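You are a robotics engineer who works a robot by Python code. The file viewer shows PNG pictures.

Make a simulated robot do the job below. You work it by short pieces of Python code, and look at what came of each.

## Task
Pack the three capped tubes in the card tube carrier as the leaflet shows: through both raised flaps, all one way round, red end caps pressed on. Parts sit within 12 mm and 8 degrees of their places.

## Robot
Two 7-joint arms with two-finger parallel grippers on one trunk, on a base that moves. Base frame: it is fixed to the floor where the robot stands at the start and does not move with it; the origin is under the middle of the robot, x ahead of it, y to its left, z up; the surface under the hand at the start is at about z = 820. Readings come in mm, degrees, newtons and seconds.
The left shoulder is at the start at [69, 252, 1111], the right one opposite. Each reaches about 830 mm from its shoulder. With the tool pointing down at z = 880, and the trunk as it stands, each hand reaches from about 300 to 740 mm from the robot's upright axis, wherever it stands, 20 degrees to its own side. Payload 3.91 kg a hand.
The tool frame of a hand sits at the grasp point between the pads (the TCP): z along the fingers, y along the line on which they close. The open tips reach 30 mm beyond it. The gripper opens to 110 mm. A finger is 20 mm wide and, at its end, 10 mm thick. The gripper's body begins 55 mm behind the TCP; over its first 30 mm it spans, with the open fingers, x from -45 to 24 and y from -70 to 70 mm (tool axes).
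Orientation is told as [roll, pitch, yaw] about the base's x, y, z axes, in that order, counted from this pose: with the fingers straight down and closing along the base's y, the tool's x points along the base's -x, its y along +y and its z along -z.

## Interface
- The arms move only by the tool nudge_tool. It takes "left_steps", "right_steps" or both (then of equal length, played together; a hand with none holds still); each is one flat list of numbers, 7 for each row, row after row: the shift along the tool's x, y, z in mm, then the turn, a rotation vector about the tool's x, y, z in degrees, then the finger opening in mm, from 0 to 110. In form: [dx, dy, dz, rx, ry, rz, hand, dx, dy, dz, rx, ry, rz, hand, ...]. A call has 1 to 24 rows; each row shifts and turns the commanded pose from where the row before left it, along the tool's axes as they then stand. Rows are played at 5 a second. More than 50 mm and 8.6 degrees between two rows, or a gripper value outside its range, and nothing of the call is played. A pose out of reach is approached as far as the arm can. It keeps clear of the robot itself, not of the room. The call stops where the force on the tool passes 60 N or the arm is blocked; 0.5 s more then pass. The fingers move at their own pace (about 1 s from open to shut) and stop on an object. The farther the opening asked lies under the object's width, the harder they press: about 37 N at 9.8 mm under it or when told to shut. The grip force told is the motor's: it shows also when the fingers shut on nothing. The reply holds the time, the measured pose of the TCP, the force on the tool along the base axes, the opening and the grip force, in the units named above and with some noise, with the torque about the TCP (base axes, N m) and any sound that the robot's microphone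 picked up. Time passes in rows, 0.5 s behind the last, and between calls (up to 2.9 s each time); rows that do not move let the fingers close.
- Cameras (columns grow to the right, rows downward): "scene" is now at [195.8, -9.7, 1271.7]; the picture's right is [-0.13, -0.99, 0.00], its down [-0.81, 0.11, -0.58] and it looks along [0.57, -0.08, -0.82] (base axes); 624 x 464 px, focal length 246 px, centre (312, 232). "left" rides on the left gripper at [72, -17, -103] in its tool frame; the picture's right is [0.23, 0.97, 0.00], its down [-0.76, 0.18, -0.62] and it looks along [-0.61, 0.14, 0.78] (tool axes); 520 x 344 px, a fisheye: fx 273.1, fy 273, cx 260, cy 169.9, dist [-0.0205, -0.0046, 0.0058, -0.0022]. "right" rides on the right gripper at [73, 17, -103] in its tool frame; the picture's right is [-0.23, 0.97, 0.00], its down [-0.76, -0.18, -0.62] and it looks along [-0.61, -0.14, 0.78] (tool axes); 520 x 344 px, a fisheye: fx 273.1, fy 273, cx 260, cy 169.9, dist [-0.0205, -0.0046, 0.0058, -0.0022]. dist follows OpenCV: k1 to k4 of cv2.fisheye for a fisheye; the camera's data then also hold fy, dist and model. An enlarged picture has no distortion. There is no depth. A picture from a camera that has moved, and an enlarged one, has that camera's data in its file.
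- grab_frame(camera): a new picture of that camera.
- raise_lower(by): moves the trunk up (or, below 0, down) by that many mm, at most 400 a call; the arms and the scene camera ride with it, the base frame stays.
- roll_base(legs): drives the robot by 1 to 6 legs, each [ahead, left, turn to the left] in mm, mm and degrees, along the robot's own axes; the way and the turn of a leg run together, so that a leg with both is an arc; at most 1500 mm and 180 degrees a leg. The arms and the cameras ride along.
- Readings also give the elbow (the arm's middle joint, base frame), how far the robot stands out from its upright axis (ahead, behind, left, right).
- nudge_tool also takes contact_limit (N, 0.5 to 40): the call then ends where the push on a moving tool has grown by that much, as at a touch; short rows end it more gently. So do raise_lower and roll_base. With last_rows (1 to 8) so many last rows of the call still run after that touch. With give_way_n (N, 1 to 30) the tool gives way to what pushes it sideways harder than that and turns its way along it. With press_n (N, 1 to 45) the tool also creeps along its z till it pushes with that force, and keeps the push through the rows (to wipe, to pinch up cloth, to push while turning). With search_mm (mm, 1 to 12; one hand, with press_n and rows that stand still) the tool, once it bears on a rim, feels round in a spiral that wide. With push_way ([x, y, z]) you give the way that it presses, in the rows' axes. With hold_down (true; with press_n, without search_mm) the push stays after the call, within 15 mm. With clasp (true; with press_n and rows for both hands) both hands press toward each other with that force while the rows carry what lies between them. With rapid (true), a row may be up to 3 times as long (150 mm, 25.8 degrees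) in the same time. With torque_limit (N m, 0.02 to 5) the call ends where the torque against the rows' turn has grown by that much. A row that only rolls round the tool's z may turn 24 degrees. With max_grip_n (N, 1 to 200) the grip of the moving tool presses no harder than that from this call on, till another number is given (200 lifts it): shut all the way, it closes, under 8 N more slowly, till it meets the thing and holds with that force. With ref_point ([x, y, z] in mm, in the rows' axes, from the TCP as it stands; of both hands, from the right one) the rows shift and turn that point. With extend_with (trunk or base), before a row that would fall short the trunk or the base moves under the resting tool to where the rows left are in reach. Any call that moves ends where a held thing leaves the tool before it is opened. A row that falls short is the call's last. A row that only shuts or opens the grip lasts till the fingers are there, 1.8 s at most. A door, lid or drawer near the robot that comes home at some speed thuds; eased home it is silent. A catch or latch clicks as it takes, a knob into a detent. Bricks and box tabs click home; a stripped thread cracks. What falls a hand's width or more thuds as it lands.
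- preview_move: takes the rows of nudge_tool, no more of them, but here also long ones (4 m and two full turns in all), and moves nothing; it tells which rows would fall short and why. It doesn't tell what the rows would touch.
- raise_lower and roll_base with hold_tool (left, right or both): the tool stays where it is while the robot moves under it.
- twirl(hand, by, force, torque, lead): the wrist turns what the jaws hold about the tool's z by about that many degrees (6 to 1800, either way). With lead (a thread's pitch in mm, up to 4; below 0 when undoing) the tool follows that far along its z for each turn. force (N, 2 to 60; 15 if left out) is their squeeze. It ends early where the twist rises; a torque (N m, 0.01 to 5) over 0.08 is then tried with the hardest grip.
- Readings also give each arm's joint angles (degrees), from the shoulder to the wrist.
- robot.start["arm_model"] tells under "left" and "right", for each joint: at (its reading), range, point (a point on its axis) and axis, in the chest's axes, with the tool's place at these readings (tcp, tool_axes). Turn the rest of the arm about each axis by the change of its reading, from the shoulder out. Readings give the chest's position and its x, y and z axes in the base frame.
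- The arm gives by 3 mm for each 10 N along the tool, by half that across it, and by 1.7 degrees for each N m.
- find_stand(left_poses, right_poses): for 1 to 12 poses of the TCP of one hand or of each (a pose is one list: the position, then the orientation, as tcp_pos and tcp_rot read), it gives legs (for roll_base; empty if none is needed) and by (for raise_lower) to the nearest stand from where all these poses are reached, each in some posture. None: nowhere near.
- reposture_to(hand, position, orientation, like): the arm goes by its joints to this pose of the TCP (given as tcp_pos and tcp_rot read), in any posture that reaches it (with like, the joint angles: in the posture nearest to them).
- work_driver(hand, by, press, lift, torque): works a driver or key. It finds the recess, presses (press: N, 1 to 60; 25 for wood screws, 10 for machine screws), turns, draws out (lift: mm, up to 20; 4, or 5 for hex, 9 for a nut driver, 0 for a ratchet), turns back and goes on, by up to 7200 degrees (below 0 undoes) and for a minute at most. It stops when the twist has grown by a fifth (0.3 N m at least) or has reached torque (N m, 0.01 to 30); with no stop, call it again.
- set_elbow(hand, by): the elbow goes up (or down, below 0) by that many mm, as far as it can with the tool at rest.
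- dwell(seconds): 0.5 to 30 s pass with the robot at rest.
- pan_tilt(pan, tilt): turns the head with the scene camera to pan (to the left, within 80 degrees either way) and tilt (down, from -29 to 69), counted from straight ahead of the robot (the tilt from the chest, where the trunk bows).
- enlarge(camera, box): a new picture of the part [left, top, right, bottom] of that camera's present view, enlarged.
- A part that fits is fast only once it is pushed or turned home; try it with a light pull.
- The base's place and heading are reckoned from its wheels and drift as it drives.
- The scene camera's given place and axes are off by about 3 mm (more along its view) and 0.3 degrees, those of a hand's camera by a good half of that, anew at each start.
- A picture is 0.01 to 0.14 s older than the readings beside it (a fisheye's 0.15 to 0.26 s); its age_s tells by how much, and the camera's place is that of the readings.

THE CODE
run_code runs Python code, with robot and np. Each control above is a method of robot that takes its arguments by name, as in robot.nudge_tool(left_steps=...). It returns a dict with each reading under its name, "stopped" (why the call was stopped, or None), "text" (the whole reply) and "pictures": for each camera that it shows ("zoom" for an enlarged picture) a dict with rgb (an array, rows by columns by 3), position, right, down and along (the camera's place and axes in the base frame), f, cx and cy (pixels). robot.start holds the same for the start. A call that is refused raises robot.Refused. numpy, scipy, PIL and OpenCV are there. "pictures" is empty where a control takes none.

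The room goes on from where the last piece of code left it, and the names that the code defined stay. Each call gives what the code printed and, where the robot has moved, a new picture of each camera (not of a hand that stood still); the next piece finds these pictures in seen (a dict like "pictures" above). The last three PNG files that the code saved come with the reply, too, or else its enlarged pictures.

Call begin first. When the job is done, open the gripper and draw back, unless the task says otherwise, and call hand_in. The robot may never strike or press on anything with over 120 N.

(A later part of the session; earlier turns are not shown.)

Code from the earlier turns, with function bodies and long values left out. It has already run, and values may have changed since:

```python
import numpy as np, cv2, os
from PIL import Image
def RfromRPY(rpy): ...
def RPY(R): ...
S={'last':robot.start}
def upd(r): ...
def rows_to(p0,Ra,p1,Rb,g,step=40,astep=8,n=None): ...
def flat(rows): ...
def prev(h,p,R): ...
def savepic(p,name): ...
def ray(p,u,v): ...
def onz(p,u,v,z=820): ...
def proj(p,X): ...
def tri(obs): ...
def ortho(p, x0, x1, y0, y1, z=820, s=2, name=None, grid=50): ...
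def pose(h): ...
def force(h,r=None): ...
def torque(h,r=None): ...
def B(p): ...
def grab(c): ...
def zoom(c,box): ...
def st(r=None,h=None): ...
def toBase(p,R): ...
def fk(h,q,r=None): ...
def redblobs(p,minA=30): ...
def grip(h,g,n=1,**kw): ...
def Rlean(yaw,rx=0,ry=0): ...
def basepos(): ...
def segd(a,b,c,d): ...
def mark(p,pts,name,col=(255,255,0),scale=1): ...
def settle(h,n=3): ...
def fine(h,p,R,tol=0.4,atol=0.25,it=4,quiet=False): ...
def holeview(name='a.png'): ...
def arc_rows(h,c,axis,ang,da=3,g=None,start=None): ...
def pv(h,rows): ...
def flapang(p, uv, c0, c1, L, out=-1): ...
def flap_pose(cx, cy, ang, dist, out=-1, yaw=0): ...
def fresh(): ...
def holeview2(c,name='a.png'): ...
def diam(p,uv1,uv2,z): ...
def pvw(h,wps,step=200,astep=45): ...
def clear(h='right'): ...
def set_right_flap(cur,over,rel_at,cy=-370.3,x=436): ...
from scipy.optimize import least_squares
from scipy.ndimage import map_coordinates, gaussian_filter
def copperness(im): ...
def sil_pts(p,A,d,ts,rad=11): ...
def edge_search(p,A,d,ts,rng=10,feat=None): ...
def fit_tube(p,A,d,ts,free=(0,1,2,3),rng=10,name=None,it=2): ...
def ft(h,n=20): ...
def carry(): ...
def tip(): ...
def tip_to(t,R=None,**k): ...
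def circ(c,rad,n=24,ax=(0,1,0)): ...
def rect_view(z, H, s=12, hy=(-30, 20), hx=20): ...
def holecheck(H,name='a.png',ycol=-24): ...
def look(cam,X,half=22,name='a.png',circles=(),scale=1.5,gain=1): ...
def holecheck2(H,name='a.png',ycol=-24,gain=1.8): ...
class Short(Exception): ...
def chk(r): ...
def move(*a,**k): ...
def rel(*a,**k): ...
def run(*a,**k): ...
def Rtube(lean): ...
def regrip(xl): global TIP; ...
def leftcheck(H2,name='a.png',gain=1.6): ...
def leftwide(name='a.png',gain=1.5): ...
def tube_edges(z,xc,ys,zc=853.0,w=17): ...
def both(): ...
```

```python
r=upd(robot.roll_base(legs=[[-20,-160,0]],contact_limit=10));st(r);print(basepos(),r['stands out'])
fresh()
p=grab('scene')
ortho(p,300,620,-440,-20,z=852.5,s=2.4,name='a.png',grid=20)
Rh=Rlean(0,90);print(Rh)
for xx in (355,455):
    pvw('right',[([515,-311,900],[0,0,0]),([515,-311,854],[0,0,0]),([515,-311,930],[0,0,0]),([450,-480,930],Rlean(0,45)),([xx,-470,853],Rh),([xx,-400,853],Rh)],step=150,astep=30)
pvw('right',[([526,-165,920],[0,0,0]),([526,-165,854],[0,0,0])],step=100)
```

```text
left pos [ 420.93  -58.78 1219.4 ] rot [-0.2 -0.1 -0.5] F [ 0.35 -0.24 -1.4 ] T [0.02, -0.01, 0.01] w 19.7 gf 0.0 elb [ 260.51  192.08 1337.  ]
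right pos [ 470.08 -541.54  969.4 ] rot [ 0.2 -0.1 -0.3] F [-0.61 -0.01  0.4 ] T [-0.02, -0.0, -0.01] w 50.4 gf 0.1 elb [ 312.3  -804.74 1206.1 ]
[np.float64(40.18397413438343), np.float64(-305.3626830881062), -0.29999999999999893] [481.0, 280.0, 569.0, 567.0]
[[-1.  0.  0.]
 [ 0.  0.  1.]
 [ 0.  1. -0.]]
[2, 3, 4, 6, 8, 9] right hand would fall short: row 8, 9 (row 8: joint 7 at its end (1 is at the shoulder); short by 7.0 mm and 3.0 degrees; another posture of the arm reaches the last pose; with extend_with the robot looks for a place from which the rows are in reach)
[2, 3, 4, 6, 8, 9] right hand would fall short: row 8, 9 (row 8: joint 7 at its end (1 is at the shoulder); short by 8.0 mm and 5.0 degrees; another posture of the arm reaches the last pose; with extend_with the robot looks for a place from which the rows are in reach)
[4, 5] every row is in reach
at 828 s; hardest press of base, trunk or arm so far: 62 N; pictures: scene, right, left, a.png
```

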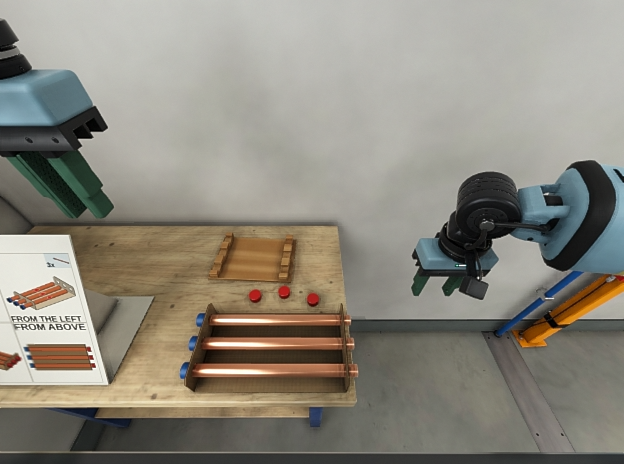

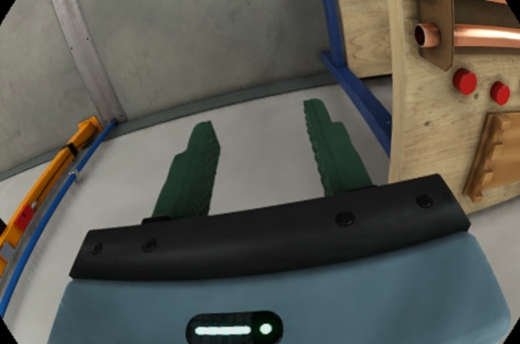

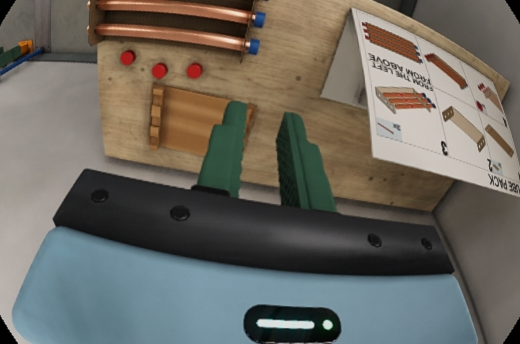

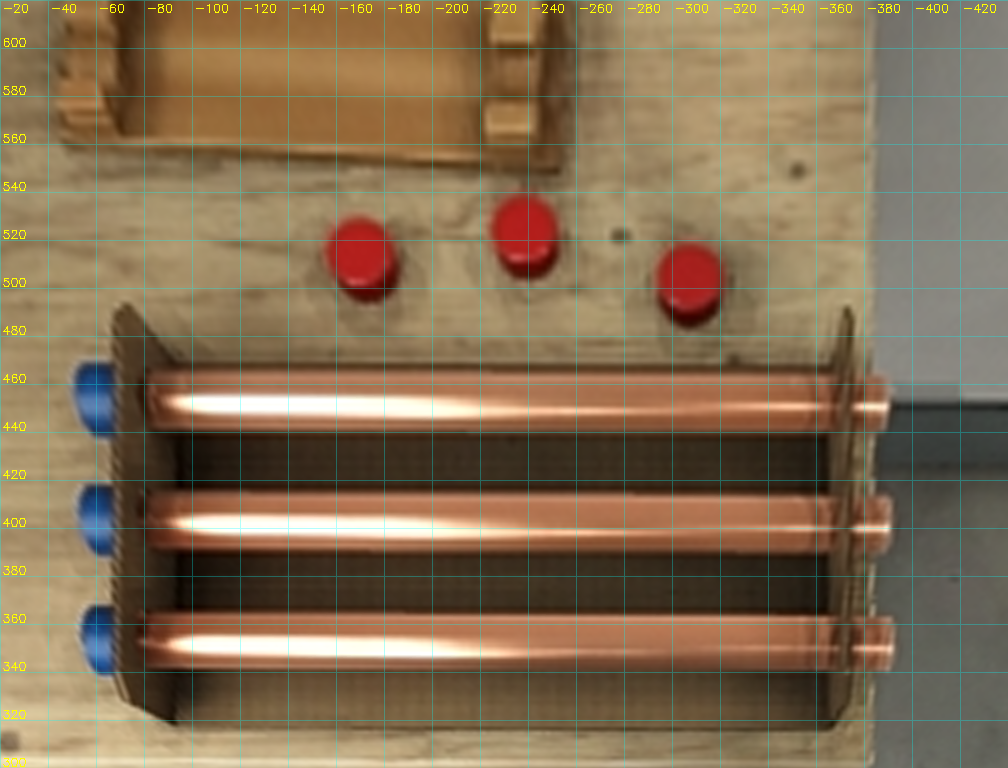

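```python
for yw in (-30,-90,-180):
    Rh=Rlean(yw,90)
    for xx in (355,455):
        print(yw,xx,end=' ')
        pvw('right',[([515,-311,930],[0,0,0]),([450,-480,930],Rlean(yw/2,45)),([xx,-470,853],Rh),([xx,-400,853],Rh)],step=150,astep=30)
```

```text
-30 355 [2, 4, 6, 7] every row is in reach
-30 455 [2, 4, 6, 7] every row is in reach
-90 355 [2, 5, 8, 9] every row is in reach
-90 455 [2, 5, 8, 9] every row is in reach
-180 355 [2, 6, 10, 11] every row is in reach
-180 455 [2, 6, 10, 11] every row is in reach
at 828 s; hardest press of base, trunk or arm so far: 62 N; pictures: scene
```

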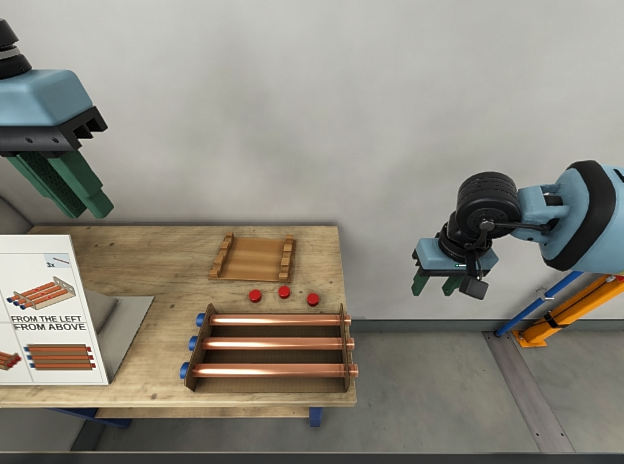

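```python
RL=RfromRPY([0,0,-90])
pvw('left',[([400,-120,1100],[0,0,-45]),([356,-135,960],RL),([356,-135,868],RL)],step=100,astep=20)
r=move('left',[410,-110,1130],[0,0,-45],g=34);clear('left')
r=move('left',[370,-135,1000],RL);clear('left')
r=move('left',[356,-135,925],RL);clear('left')
fresh()
z=zoom('left',[130,0,400,230])
ortho(z,320,490,-230,-60,z=852.5,s=4,name='a.png',grid=10)
```

```text
[3, 6, 7] every row is in reach
left pos [ 410.67 -111.5  1130.3 ] rot [  0.1   0.2 -45.4] F [-0.38 -0.17 -0.4 ] T [-0.01, -0.0, -0.01] w 33.6 gf 0.1 elb [ 300.71  176.89 1305.  ]
clear {'upper': 287, 'fore': 267, 'hand': 235} wrist [ 411. -113. 1320.] elbow [ 303.  176. 1306.]
left pos [ 369.42 -137.67 1000.4 ] rot [ -0.2  -0.5 -89.7] F [-0.47  0.32 -0.1 ] T [-0.09, 0.0, 0.0] w 33.6 gf 0.0 elb [ 336.98  163.72 1245.3 ]
clear {'upper': 220, 'fore': 199, 'hand': 241} wrist [ 369. -136. 1190.] elbow [ 335.  166. 1246.]
left pos [ 355.05 -133.6   924.7 ] rot [  0.2   0.  -90.1] F [-0.15 -0.84  0.6 ] T [-0.01, -0.0, 0.01] w 33.6 gf 0.1 elb [ 348.27  164.27 1208.6 ]
clear {'upper': 185, 'fore': 166, 'hand': 230} wrist [ 356. -134. 1116.] elbow [ 346.  161. 1206.]
at 834 s; hardest press of base, trunk or arm so far: 62 N; pictures: scene, left, a.png
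```

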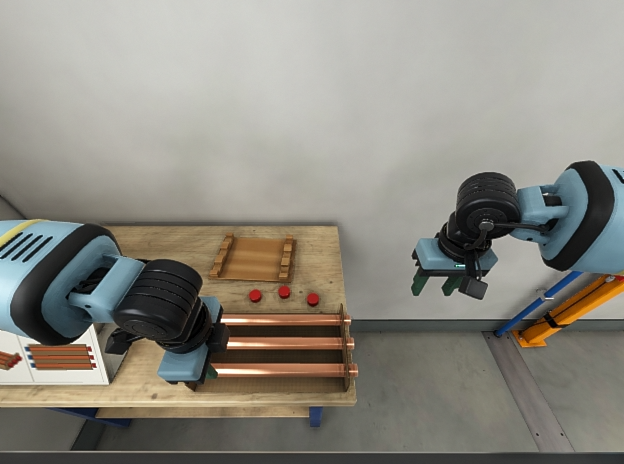

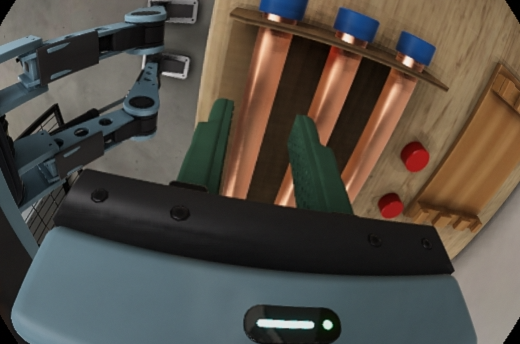

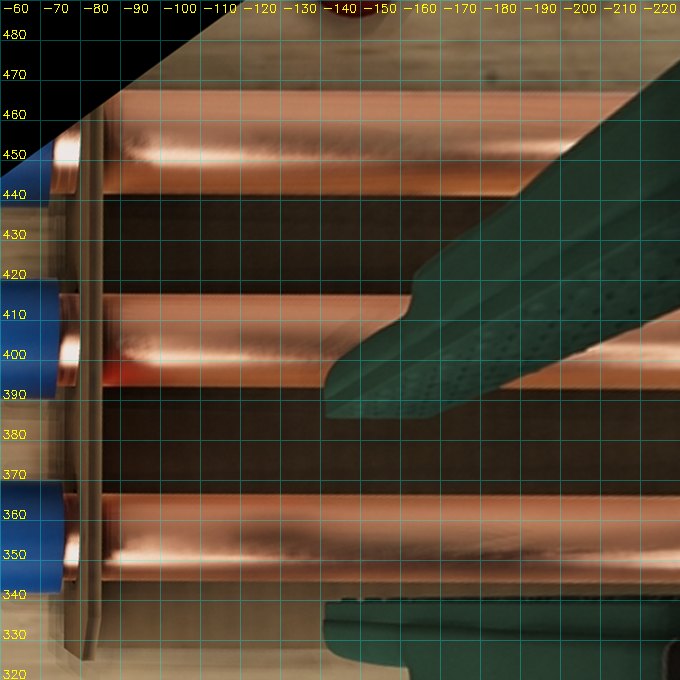

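```python
RL=RfromRPY([0,0,-90.2])
r=move('left',[355.6,-135,888],RL,step=12,quiet=True)
r=move('left',[355.6,-135,868],RL,step=4,contact_limit=4)
r=grip('left',0,4,max_grip_n=200)
r=upd(robot.dwell(seconds=1));st(r,'left');clear('left')
r=move('right',[540,-330,940],[0,0,0],g=44,quiet=True)
r=move('right',[540,-170,900],[0,0,0])
def capxy(near):
    fresh();p=grab('right');u,v=proj(p,[near[0],near[1],838])
    z=zoom('right',[u-45,max(v-45,0),u+45,max(v-45,0)+90])
    im=z['rgb'].astype(int);m=((im[...,0]>35)&(im[...,0]>2.4*im[...,1])&(im[...,0]>2.4*im[...,2])).astype(np.uint8)
    n,l,s,c=cv2.connectedComponentsWithStats(m);i=1+np.argmax(s[1:,4])
    X=onz(z,*c[i],829);print('cap',X,s[i]);return X
cA=capxy([526,-168])
```

```text
left pos [ 355.16 -133.07  868.4 ] rot [ -0.2   0.1 -90.1] F [-0.31  0.55 -1.  ] T [-0.02, -0.02, 0.03] w 33.6 gf 0.0 elb [ 350.52  154.21 1170.8 ]
left pos [ 355.27 -133.15  868.5 ] rot [ -0.2   0.1 -90.1] F [ 1.33 -0.06  0.2 ] T [-0.03, -0.02, 0.03] w 21.3 gf 36.5 elb [ 350.52  154.21 1170.8 ]
left pos [ 355.16 -133.07  868.5 ] rot [ -0.2   0.1 -90.1] F [ 0.03 -0.71 -0.1 ] T [-0.02, -0.01, 0.0] w 21.3 gf 36.8 elb [ 350.52  154.21 1170.8 ]
clear {'upper': 159, 'fore': 142, 'hand': 224} wrist [ 356. -133. 1058.] elbow [ 351.  154. 1170.]
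right pos [ 538.09 -170.36  899.4 ] rot [-0.3  0.2 -0.4] F [ 0.66 -0.29 -1.  ] T [-0.01, 0.03, 0.03] w 44.2 gf 0.0 elb [ 395.49 -437.6  1146.8 ]
cap [ 529.   -167.55  829.  ] [  154   143   231   262 46563]
at 845 s; hardest press of base, trunk or arm so far: 62 N; pictures: scene, right, left, 1046_zoom.png
```

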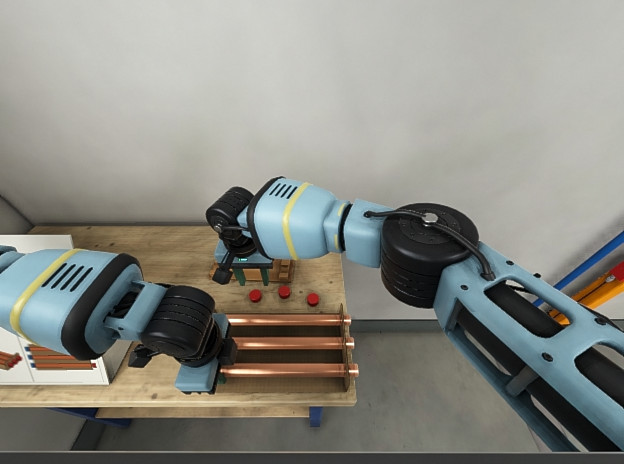

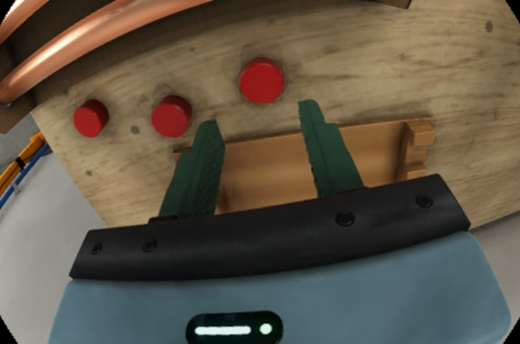

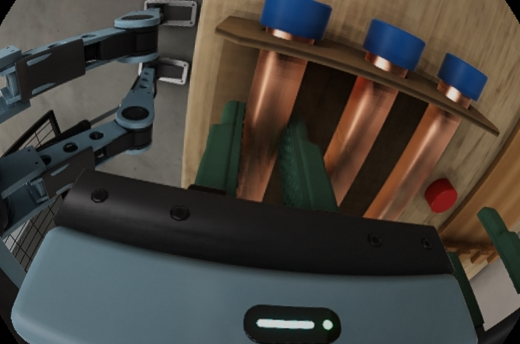

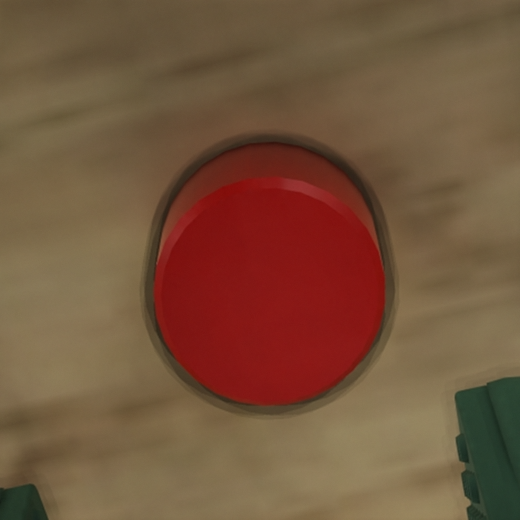

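```python
def pick_cap(c):
    r=move('right',[c[0]-0.6,c[1],872],[0,0,0],step=12,quiet=True)
    r=move('right',[c[0]-0.6,c[1],853.5],[0,0,0],step=4,contact_limit=4)
    r=grip('right',0,4,max_grip_n=200)
    fresh();pg,Rg=pose('right')
    r=rel('right',[0,0,70],step=10,quiet=True)
    return pg,Rg
pg,Rg=pick_cap(cA)
Rh=Rlean(-180,90)
def to_standoff(x):
    r=move('right',[500,-420,950],[0,0,-60],quiet=True)
    r=move('right',[450,-490,930],Rlean(-130,45),quiet=True)
    r=move('right',[x,-490,853],Rh)
to_standoff(356)
fresh()
z=zoom('right',[180,40,340,200])
```

```text
right pos [ 527.25 -165.54  851.8 ] rot [0.3 0.  0.1] F [-0.52 -0.5   0.1 ] T [-0.03, 0.03, -0.01] w 44.2 gf 0.0 elb [ 391.48 -432.33 1119.6 ]
right pos [ 527.48 -165.7   851.8 ] rot [ 0.3 -0.1  0.1] F [ 0.49  0.09 -0.4 ] T [0.0, -0.01, 0.01] w 27.8 gf 37.1 elb [ 391.48 -432.33 1119.6 ]
right pos [ 357.3  -488.73  852.7 ] rot [-90.2   0.2 179.5] F [-0.43  0.12 -0.4 ] T [0.05, 0.01, -0.02] w 27.8 gf 37.1 elb [ 183.7 -843.6 1048.3]
at 862 s; hardest press of base, trunk or arm so far: 62 N; pictures: scene, right, 1063_zoom.png
```

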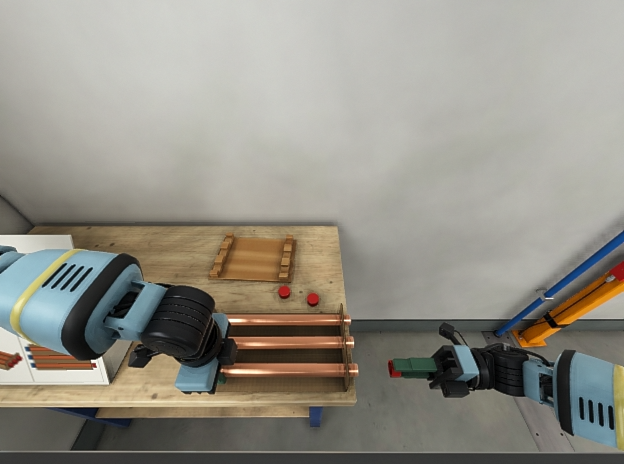

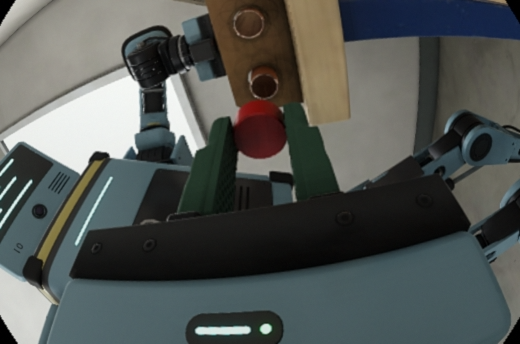

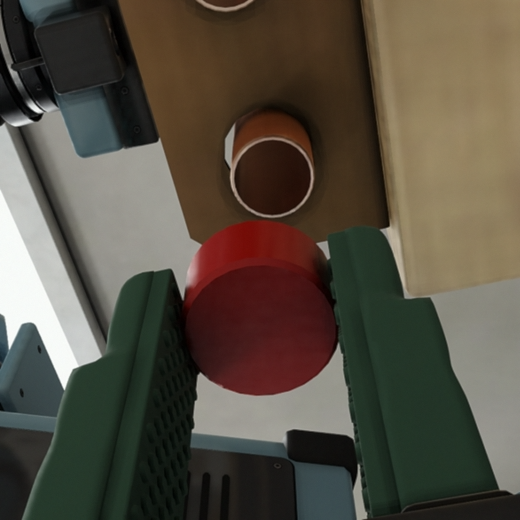

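```python
CAMT=np.array([73,17,-103.])
def toolcam(z):
    # picture data in the tool frame (fixed mount), independent of reading noise
    q=dict(z);p0,R=pose('right')
    q['position']=R.T@(z['position']-p0)
    for k in('right','down','along'): q[k]=R.T@z[k]
    return q
def ring(c,r,n=72):
    t=np.linspace(0,2*np.pi,n,endpoint=False)
    return np.c_[c[0]+r*np.cos(t),c[1]+r*np.sin(t),np.full(n,c[2])]
def fit_cap(q,x0=(0,0,14,32),rad=14.0):
    im=q['rgb'].astype(int);m=((im[...,0]>30)&(im[...,0]>1.9*im[...,1])&(im[...,0]>1.9*im[...,2])&(im[...,1]<im[...,2]+14)).astype(np.uint8)
    m=cv2.morphologyEx(m,cv2.MORPH_OPEN,np.ones((5,5),np.uint8))
    n,l,s,c=cv2.connectedComponentsWithStats(m);u,v=proj(q,[0,0,16]);i=l[int(v),int(u)]
    cnt=max(cv2.findContours((l==i).astype(np.uint8),cv2.RETR_EXTERNAL,cv2.CHAIN_APPROX_NONE)[0],key=len)
    cnt=cv2.convexHull(cnt);mm=np.zeros_like(m);cv2.fillConvexPoly(mm,cnt,1)
    P=cv2.findContours(mm,cv2.RETR_EXTERNAL,cv2.CHAIN_APPROX_NONE)[0][0][::3,0].astype(float)
    def hull(x): return cv2.convexHull(np.r_[proj(q,ring([x[0],x[1],x[2]],rad-0.3)),proj(q,ring([x[0],x[1],x[3]],rad))].astype(np.float32))
    def f(x):
        h=hull(x);return np.r_[[cv2.pointPolygonTest(h,(float(a),float(b)),True)-0.5 for a,b in P],(x[3]-x0[3])*3]
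    s=least_squares(f,x0,diff_step=None,x_scale=1,loss='cauchy',f_scale=0.7,jac=lambda x:np.array([(f(x+0.05*e)-f(x-0.05*e))/0.1 for e in np.eye(4)]).T)
    return s.x,float(np.median(np.abs(s.fun))),hull(s.x)
def fit_ring(q,c0,rad=10.5):
    G=gaussian_filter(q['rgb'].astype(float).sum(2),0.8)
    def score(c):
        a=proj(q,ring(c,rad));i=proj(q,ring(c,rad-1.3));o=proj(q,ring(c,rad+1.3))
        g=lambda P:map_coordinates(G,[P[:,1],P[:,0]],order=1)
        return -np.mean(np.clip(g(a)-0.5*(g(i)+g(o)),-50,200))
    from scipy.optimize import minimize
    best=None;o=q['position'];c0=np.array(c0,float)
    for dz in(-5,0,5):
        cc=o+(c0-o)*(1+dz/200)
        for dx in np.arange(-4,4.1,0.7):
            for dy in np.arange(-4,4.1,0.7):
                c=cc+[dx,dy,0];s=score(c)
                if best is None or s<best[0]: best=(s,c)
    s=minimize(score,best[1],method='Nelder-Mead',options=dict(initial_simplex=best[1]+np.array([[0,0,0],[.4,0,0],[0,.4,0],[-1,-.2,3]]),xatol=0.01))
    return s.x,s.fun
def capcheck(tube_end,rimz,name='a.png'):
    fresh();z=zoom('right',[195,45,325,175]);q=toolcam(z);p0,R=pose('right')
    x,e,h=fit_cap(q,(0,0,rimz-18,rimz));c,s=fit_ring(q,R.T@(np.array(tube_end)-p0))
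    im=q['rgb'].copy();cv2.polylines(im,[h.round().astype(np.int32)],True,(0,255,255),1)
    for P in proj(q,ring(c,10.5,36)): cv2.circle(im,tuple(int(round(a)) for a in P),1,(0,255,0),-1)
    Image.fromarray(im).save(name)
    print('cam',q['position'],'cap',x,e,'ring',c,s,'ring world',p0+R@c)
    return x,c,q
x,c,q=capcheck([355,-392,852.4],pg[2]-820)
def scenegap(xc,name='b.png',y0=-480):
    fresh();u,v=proj(grab('scene'),[xc,(y0-370)/2,852.4]);z=zoom('scene',[u-36,v-20,u+36,v+20])
    ortho(z,xc-30,xc+25,y0,-355,z=852.4,s=8,name=name,grid=5);return z
zs=scenegap(355)
```

```text
cam [  71.     16.57 -104.64] cap [-3.49 -0.43 17.89 36.76] 0.7881588826698265 ring [ -6.78   2.1  100.2 ] -199.30914868089815 ring world [ 350.94 -388.29  850.65]
at 863 s; hardest press of base, trunk or arm so far: 62 N; pictures: scene, a.png, b.png
```

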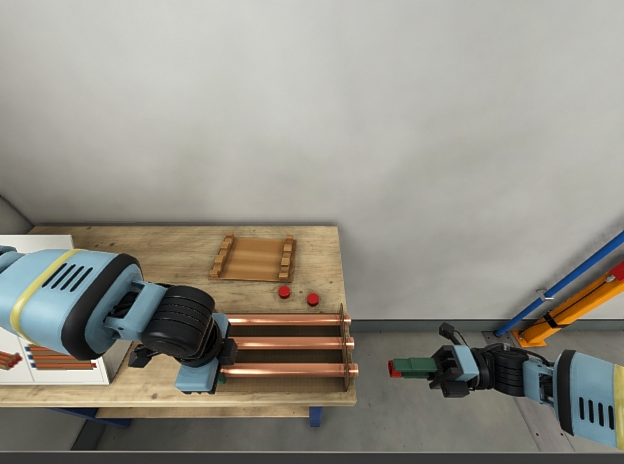

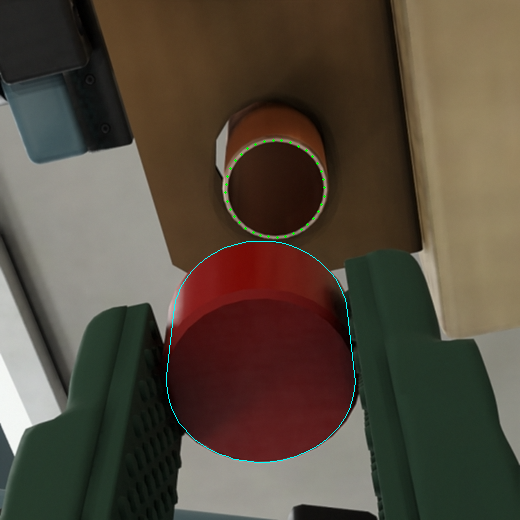

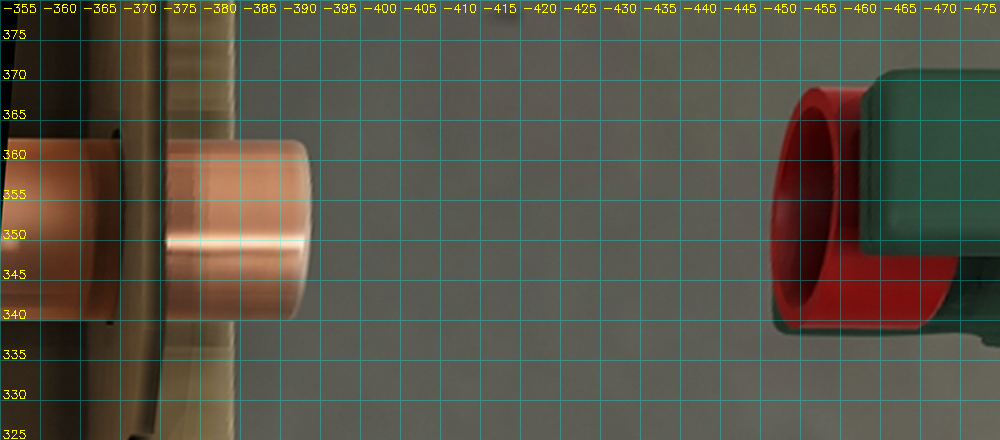

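```python
r=run('right',[[-2.0,2.7,0,0,0,0,0]])
x,c,q=capcheck([355,-390,851],pg[2]-820,'c.png')
r=run('right',[[0,0,11,0,0,0,0]]*5)
zs=scenegap(355,'b.png',-440)
z=zoom('right',[205,55,315,165]);savepic(z,'a.png')
```

```text
right pos [ 353.58 -489.01  851.  ] rot [-90.1   0.2 179.8] F [ 0.14  1.45 -0.7 ] T [0.01, -0.01, -0.02] w 27.8 gf 36.9 elb [ 184.19 -842.9  1046.9 ]
cam [  73.77   16.97 -105.35] cap [-0.3  -0.16 16.87 35.34] 0.8005747592388517 ring [-0.59  0.17 99.57] -199.09946047171468 ring world [ 353.53 -389.4   851.1 ]
right pos [ 353.36 -432.92  850.7 ] rot [-90.1   0.2 179.8] F [-0.33  0.14 -0.1 ] T [-0.01, -0.0, 0.02] w 27.8 gf 37.1 elb [ 197.07 -825.59 1025.5 ]
at 865 s; hardest press of base, trunk or arm so far: 62 N; pictures: scene, right, c.png, b.png, a.png
```

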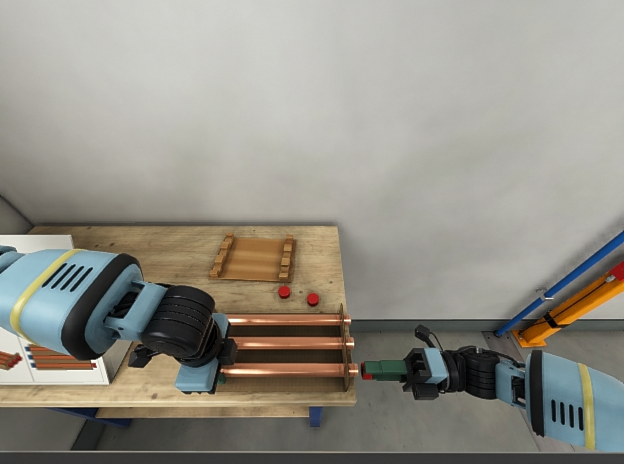

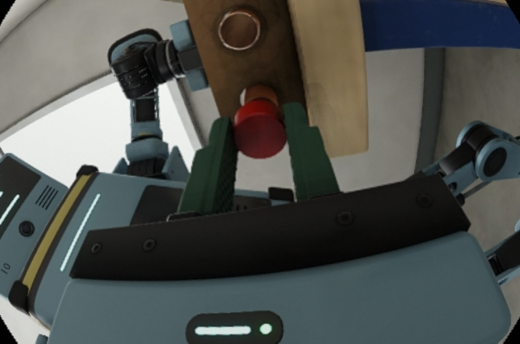

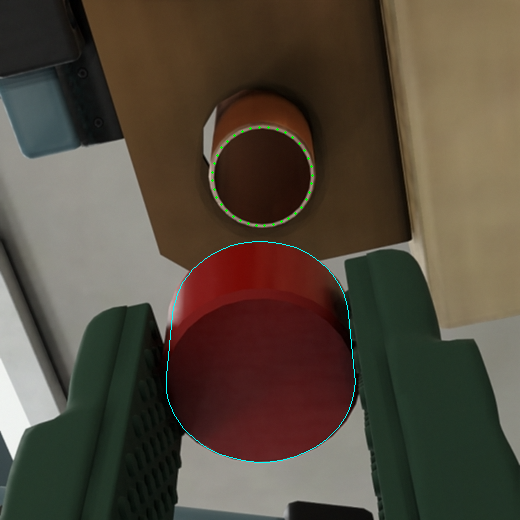

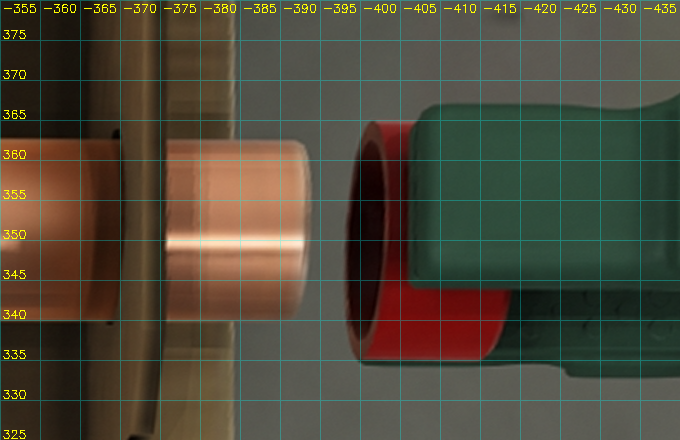

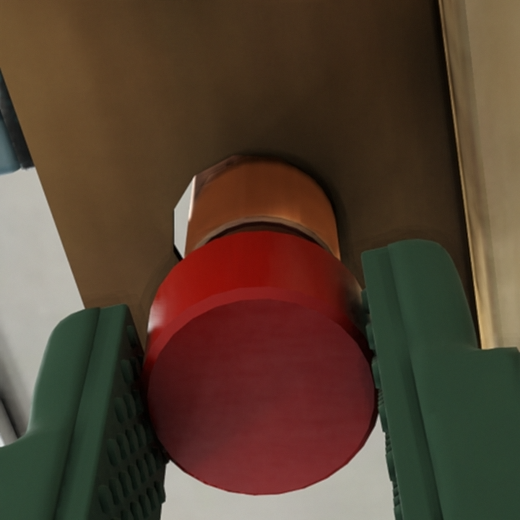

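```python
def coax(gap,rimz,name='a.png'):
    fresh();z=zoom('right',[205,55,315,165]);q=toolcam(z)
    x,e,h=fit_cap(q,(0,0,rimz-18,rimz))
    im=cv2.resize(np.clip(q['rgb']*1.4,0,255).astype(np.uint8),None,fx=1.6,fy=1.6,interpolation=cv2.INTER_CUBIC)
    sc=(x[3]+104)/(rimz+104)
    for dz in (gap,gap+10,gap+19):
        for P in proj(q,ring([x[0],x[1],x[3]+dz*sc],11*sc,48)): cv2.circle(im,tuple(int(round((a+.5)*1.6-.5)) for a in P),1,(0,255,0),-1)
    Image.fromarray(im).save(name);print(x,e)
r=run('right',[[1.4,0,0,0,0,0,0]])
zs=scenegap(355,'b.png',-440)
coax(8.3,pg[2]-820)
```

```text
right pos [ 356.04 -435.38  851.  ] rot [-90.1   0.2 179.8] F [ 0.69  0.13 -0.3 ] T [-0.03, 0.04, 0.03] w 27.8 gf 36.9 elb [ 194.75 -823.47 1023.3 ]
[ 1.67 -0.56 14.61 30.47] 0.7814108811580701
at 867 s; hardest press of base, trunk or arm so far: 62 N; pictures: scene, b.png, a.png
```

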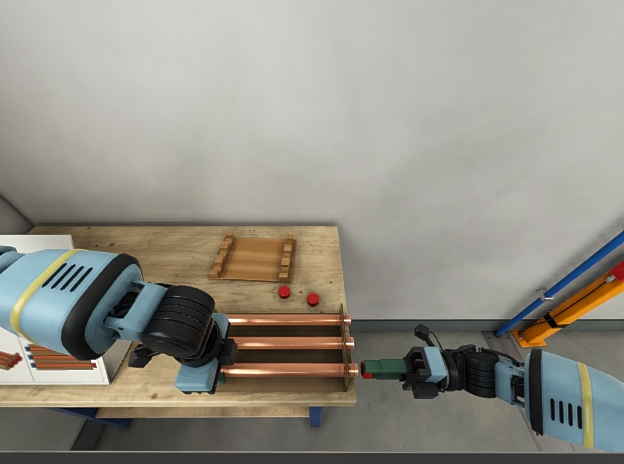

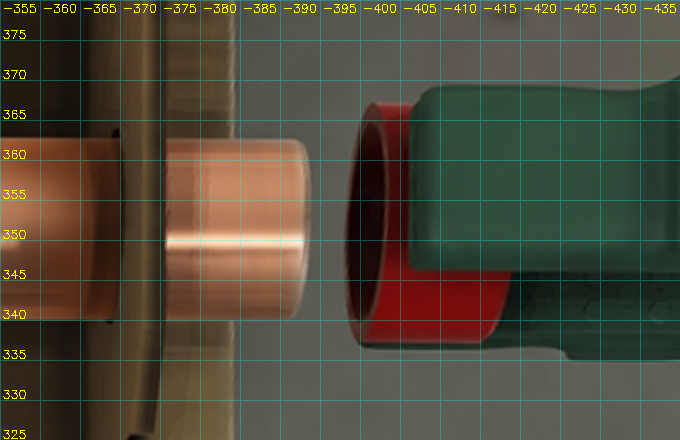

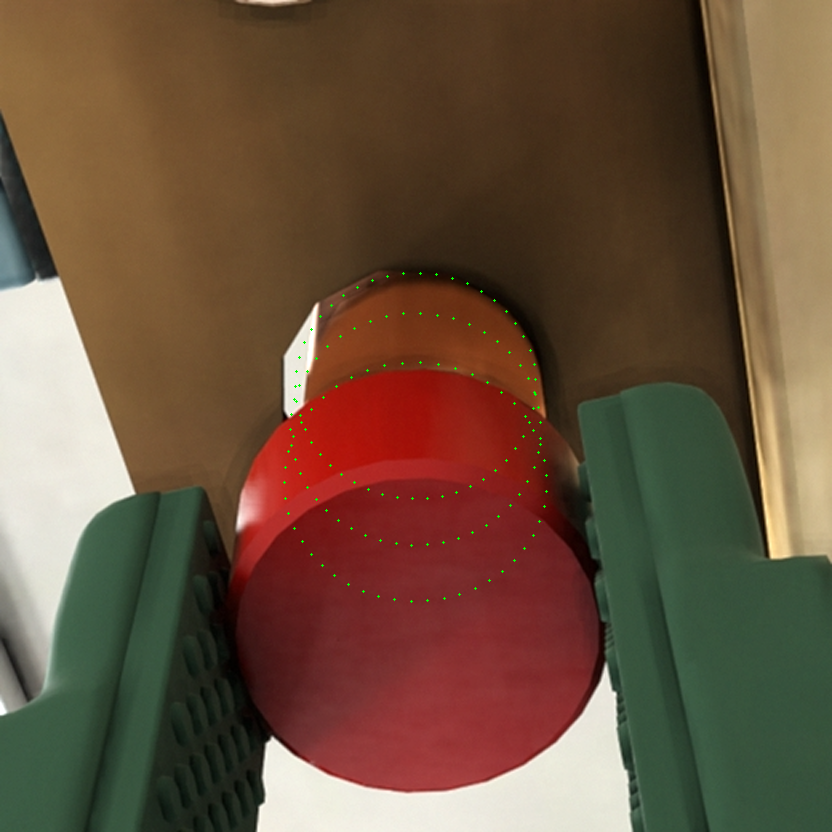

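```python
r=run('right',[[-0.45,0.45,3,0,0,0,0]])
fresh();y0=pose('right')[0][1]
r=run('right',[[0,0,1.2,0,0,0,0]]*20,contact_limit=5)
r=upd(robot.dwell(seconds=1));st(r);print('travel',pose('right')[0][1]-y0)
zs=scenegap(355,'b.png',-440)
```

```text
right pos [ 355.73 -432.59  850.5 ] rot [-90.1   0.2 179.8] F [-0.23  0.16 -0.4 ] T [-0.01, -0.03, -0.01] w 27.8 gf 36.9 elb [ 200.43 -822.84 1023.5 ]
right pos [ 354.98 -411.28  850.2 ] rot [-90.    0.2 179.9] F [-0.26 -0.25  1.4 ] T [-0.1, 0.0, 0.02] w 27.8 gf 36.9 elb [ 203.78 -814.49 1014.1 ]
STOPPED: stopped in row 19 (right hand): the force on the tool changed by as much as was asked; the commanded pose now lies on the row's line, as far along as the tool got
  >> heard: snap
left pos [ 356.19 -133.19  867.1 ] rot [ -0.2   0.1 -90.1] F [-0.06  0.9   0.8 ] T [-0.01, -0.02, -0.02] w 21.3 gf 36.5 elb [ 350.32  154.17 1168.6 ]
right pos [ 354.98 -411.28  850.2 ] rot [-90.    0.2 179.8] F [ 0.42 -0.63  1.1 ] T [-0.08, 0.02, 0.06] w 27.8 gf 37.1 elb [ 203.78 -814.49 1014.1 ]
travel 21.312967384439162
at 874 s; hardest press of base, trunk or arm so far: 62 N; pictures: scene, right, b.png
```

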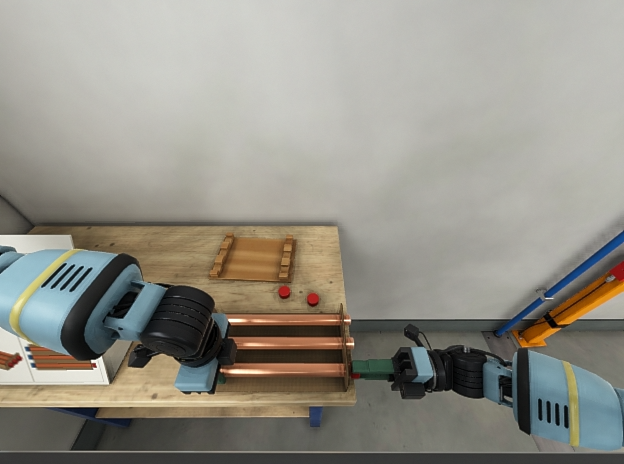

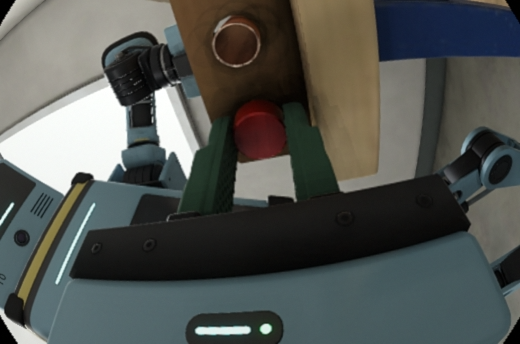

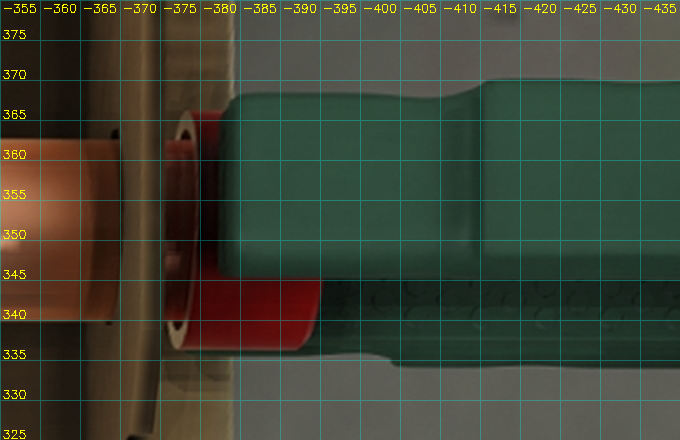

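```python
def press_and_test():
    r=run('right',[[0,0,0.7,0,0,0,0]]*10,contact_limit=12)
    fresh();ya=pose('right')[0][1]
    r=run('right',[[0,0,-0.6,0,0,0,0]]*3+[[0,0,0,0,0,0,0]]*4)
    st(r,'left')
    return r
r=press_and_test()
zs=scenegap(355,'b.png',-440)
```

```text
right pos [ 353.27 -409.76  849.6 ] rot [-90.    0.2 179.8] F [ -0.27 -10.72   2.8 ] T [0.0, 0.0, 0.06] w 27.8 gf 36.9 elb [ 204.59 -815.57 1011.9 ]
right pos [ 353.34 -409.54  849.6 ] rot [-90.    0.2 179.8] F [-0.93 -7.69  1.6 ] T [-0.02, -0.01, 0.08] w 27.8 gf 37.3 elb [ 204.59 -815.57 1011.9 ]
left pos [ 355.78 -129.81  868.2 ] rot [ -0.2   0.2 -90.1] F [0.42 7.7  0.9 ] T [-0.03, -0.01, -0.01] w 21.3 gf 36.9 elb [ 348.07  158.13 1172.  ]
at 878 s; hardest press of base, trunk or arm so far: 62 N; pictures: scene, b.png
```

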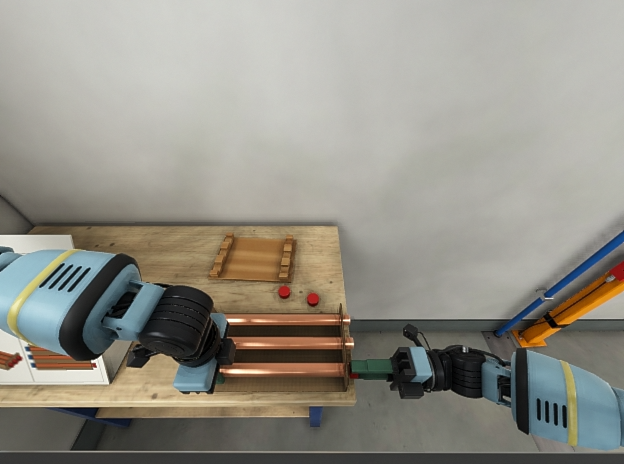

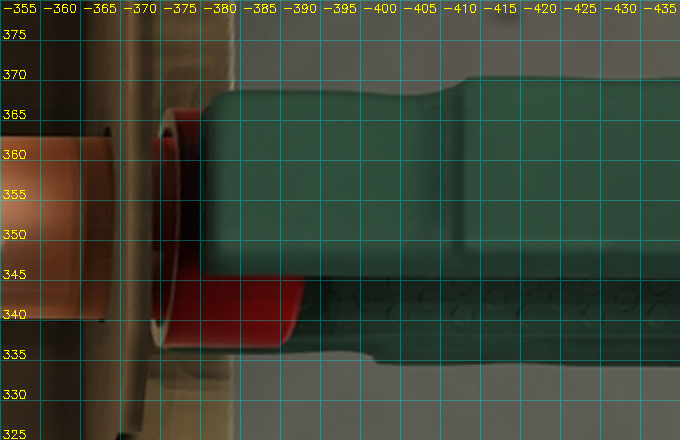

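```python
r=run('right',[[0,0,-0.7,0,0,0,0]]*10+[[0,0,0,0,0,0,0]]*5);st(r,'left')
r=run('right',[[0,0,0.7,0,0,0,0]]*3+[[0,0,0,0,0,0,0]]*5);st(r,'left')
r=grip('right',36,3)
r=run('right',[[0,0,-10,0,0,0,36]]*7)
zs=scenegap(355,'b.png',-440)
```

```text
right pos [ 354.74 -412.23  850.6 ] rot [-90.    0.2 179.8] F [-0.31  3.91  0.1 ] T [-0.1, 0.0, 0.0] w 27.8 gf 37.3 elb [ 200.57 -816.41 1014.8 ]
left pos [ 355.81 -133.87  867.1 ] rot [ -0.2   0.2 -90.2] F [-0.4  -2.82  0.1 ] T [0.08, 0.02, 0.04] w 21.3 gf 37.3 elb [ 348.62  154.57 1172.1 ]
right pos [ 355.39 -412.42  850.8 ] rot [-90.    0.2 179.8] F [-0.03 -0.41  0.4 ] T [-0.05, -0.01, 0.0] w 27.8 gf 36.9 elb [ 201.36 -813.51 1012.5 ]
left pos [ 356.38 -132.54  867.2 ] rot [ -0.2   0.2 -90.1] F [ 0.13 -0.18  0.5 ] T [0.07, 0.01, 0.02] w 21.3 gf 37.5 elb [ 348.85  152.78 1170.4 ]
right pos [ 355.49 -412.4   850.8 ] rot [-90.    0.2 179.8] F [-0.34 -0.37  0.3 ] T [-0.01, -0.02, -0.02] w 36.0 gf 0.0 elb [ 201.36 -813.51 1012.5 ]
right pos [ 355.71 -481.19  850.6 ] rot [-90.    0.2 179.8] F [ 0.86 -0.25 -0.4 ] T [0.0, -0.01, 0.01] w 36.0 gf 0.1 elb [ 180.61 -839.49 1042.6 ]
at 886 s; hardest press of base, trunk or arm so far: 62 N; pictures: scene, right, b.png
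```

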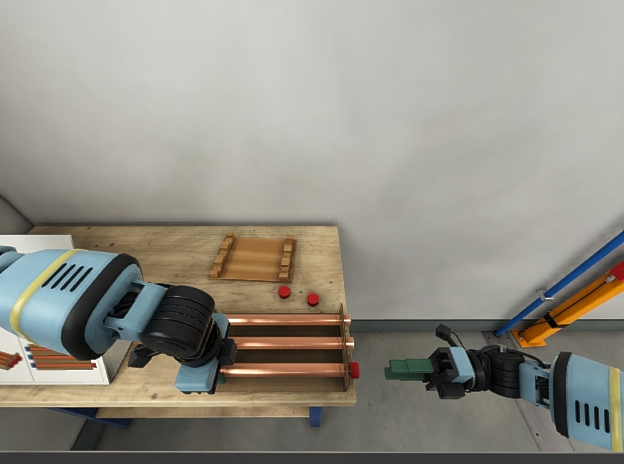

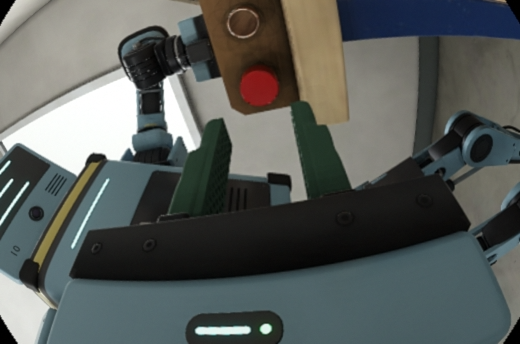

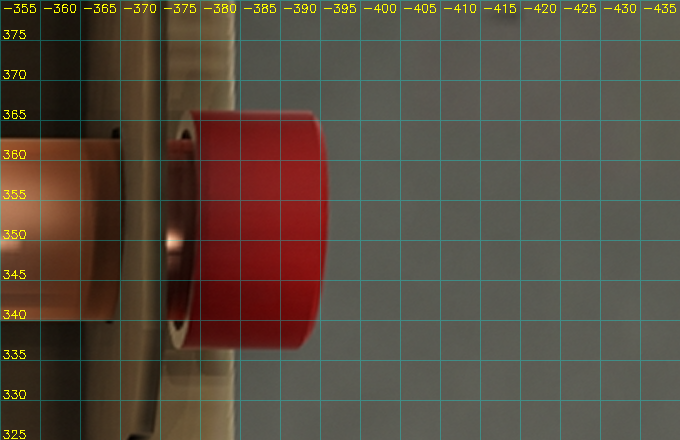

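```python
def left_to_lane(x):
    grip('left',34,3)
    rel('left',[0,0,50],step=12,quiet=True)
    move('left',[x,-130,918],RL,step=20,quiet=True)
    move('left',[x,-130,888],RL,step=12,quiet=True)
    r=move('left',[x,-130,868],RL,step=4,contact_limit=4)
    if r['stopped']: raise Short('touch')
    grip('left',0,4,max_grip_n=200)
    r=upd(robot.dwell(seconds=1));st(r,'left');clear('left')
def back_up():
    move('right',[450,-500,930],Rlean(-130,45),quiet=True)
    move('right',[500,-420,950],[0,0,-60],g=44,quiet=True)
left_to_lane(405.2)
back_up()
r=move('right',[548,-240,900],[0,0,0])
cB=capxy([537,-238])
```

```text
left pos [ 356.36 -132.45  867.2 ] rot [ -0.2   0.1 -90.1] F [ 0.25  0.86 -0.6 ] T [0.0, -0.01, 0.0] w 34.4 gf 0.0 elb [ 348.85  152.78 1170.4 ]
left pos [ 406.44 -128.85  867.  ] rot [ -0.1  -0.1 -90.5] F [-0.49 -0.09  0.6 ] T [-0.0, 0.02, 0.01] w 34.4 gf 0.1 elb [ 353.02  153.35 1175.8 ]
left pos [ 406.37 -129.06  867.  ] rot [ -0.1  -0.1 -90.5] F [ 0.11  0.53 -0.3 ] T [0.02, 0.02, 0.01] w 21.2 gf 37.0 elb [ 353.02  153.35 1175.8 ]
left pos [ 406.36 -128.96  867.  ] rot [ -0.1  -0.1 -90.5] F [-0.71 -0.03  0.3 ] T [-0.01, 0.02, 0.02] w 21.2 gf 37.1 elb [ 353.02  153.35 1175.8 ]
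clear {'upper': 160, 'fore': 127, 'hand': 217} wrist [ 406. -129. 1056.] elbow [ 352.  151. 1173.]
right pos [ 546.85 -237.99  899.8 ] rot [-0.6  0.   0.4] F [ 0.52 -0.62  0.2 ] T [0.0, 0.0, 0.01] w 43.6 gf 0.1 elb [ 416.98 -507.06 1149.  ]
cap [ 538.17 -238.31  829.  ] [  144   123   233   264 45841]
at 906 s; hardest press of base, trunk or arm so far: 62 N; pictures: scene, right, left, 1129_zoom.png
```

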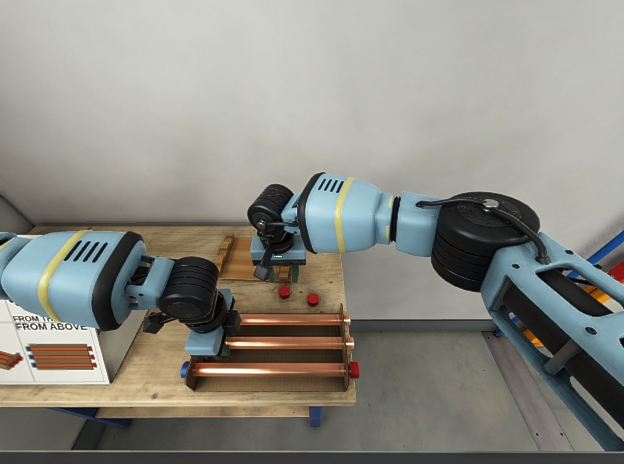

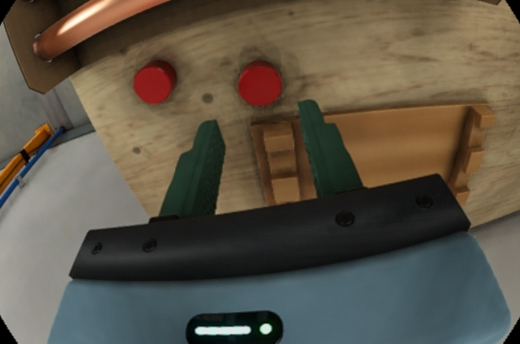

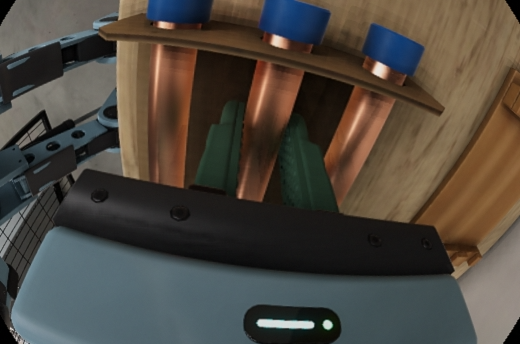

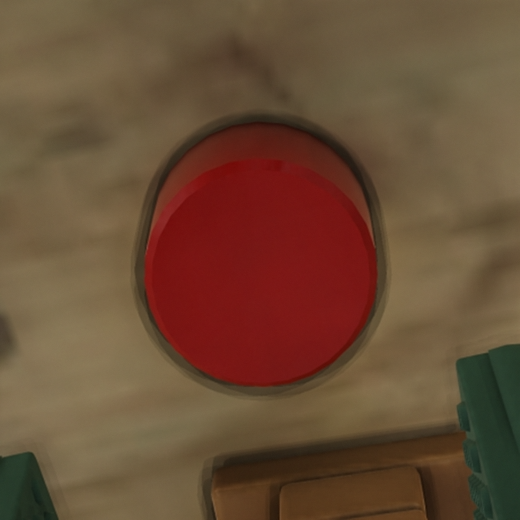

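```python
pg,Rg=pick_cap(cB)
to_standoff(405)
x,c,q=capcheck([405,-390,851],pg[2]-820,'a.png')
zs=scenegap(405)
```

```text
right pos [ 537.32 -236.49  854.4 ] rot [ 0.3 -0.1 -0.2] F [-0.2  -0.04  0.3 ] T [0.01, 0.02, -0.02] w 43.6 gf 0.1 elb [ 412.29 -506.39 1122.1 ]
right pos [ 537.3  -236.39  854.7 ] rot [ 0.3 -0.1 -0.2] F [-0.1  -0.02  0.8 ] T [0.01, -0.02, -0.02] w 27.3 gf 36.7 elb [ 412.29 -506.39 1122.1 ]
right pos [ 404.72 -491.21  851.4 ] rot [ -90.3   -0.3 -180. ] F [-0.24 -0.35  0.9 ] T [0.01, -0.01, 0.01] w 27.3 gf 36.8 elb [ 204.68 -827.14 1033.3 ]
cam [  73.54   15.91 -102.56] cap [ 1.21 -0.83 18.44 34.87] 1.0090412086877978 ring [ -1.67   0.56 106.13] -198.28033273159548 ring world [ 402.64 -384.89  851.11]
at 923 s; hardest press of base, trunk or arm so far: 62 N; pictures: scene, right, a.png, b.png
```

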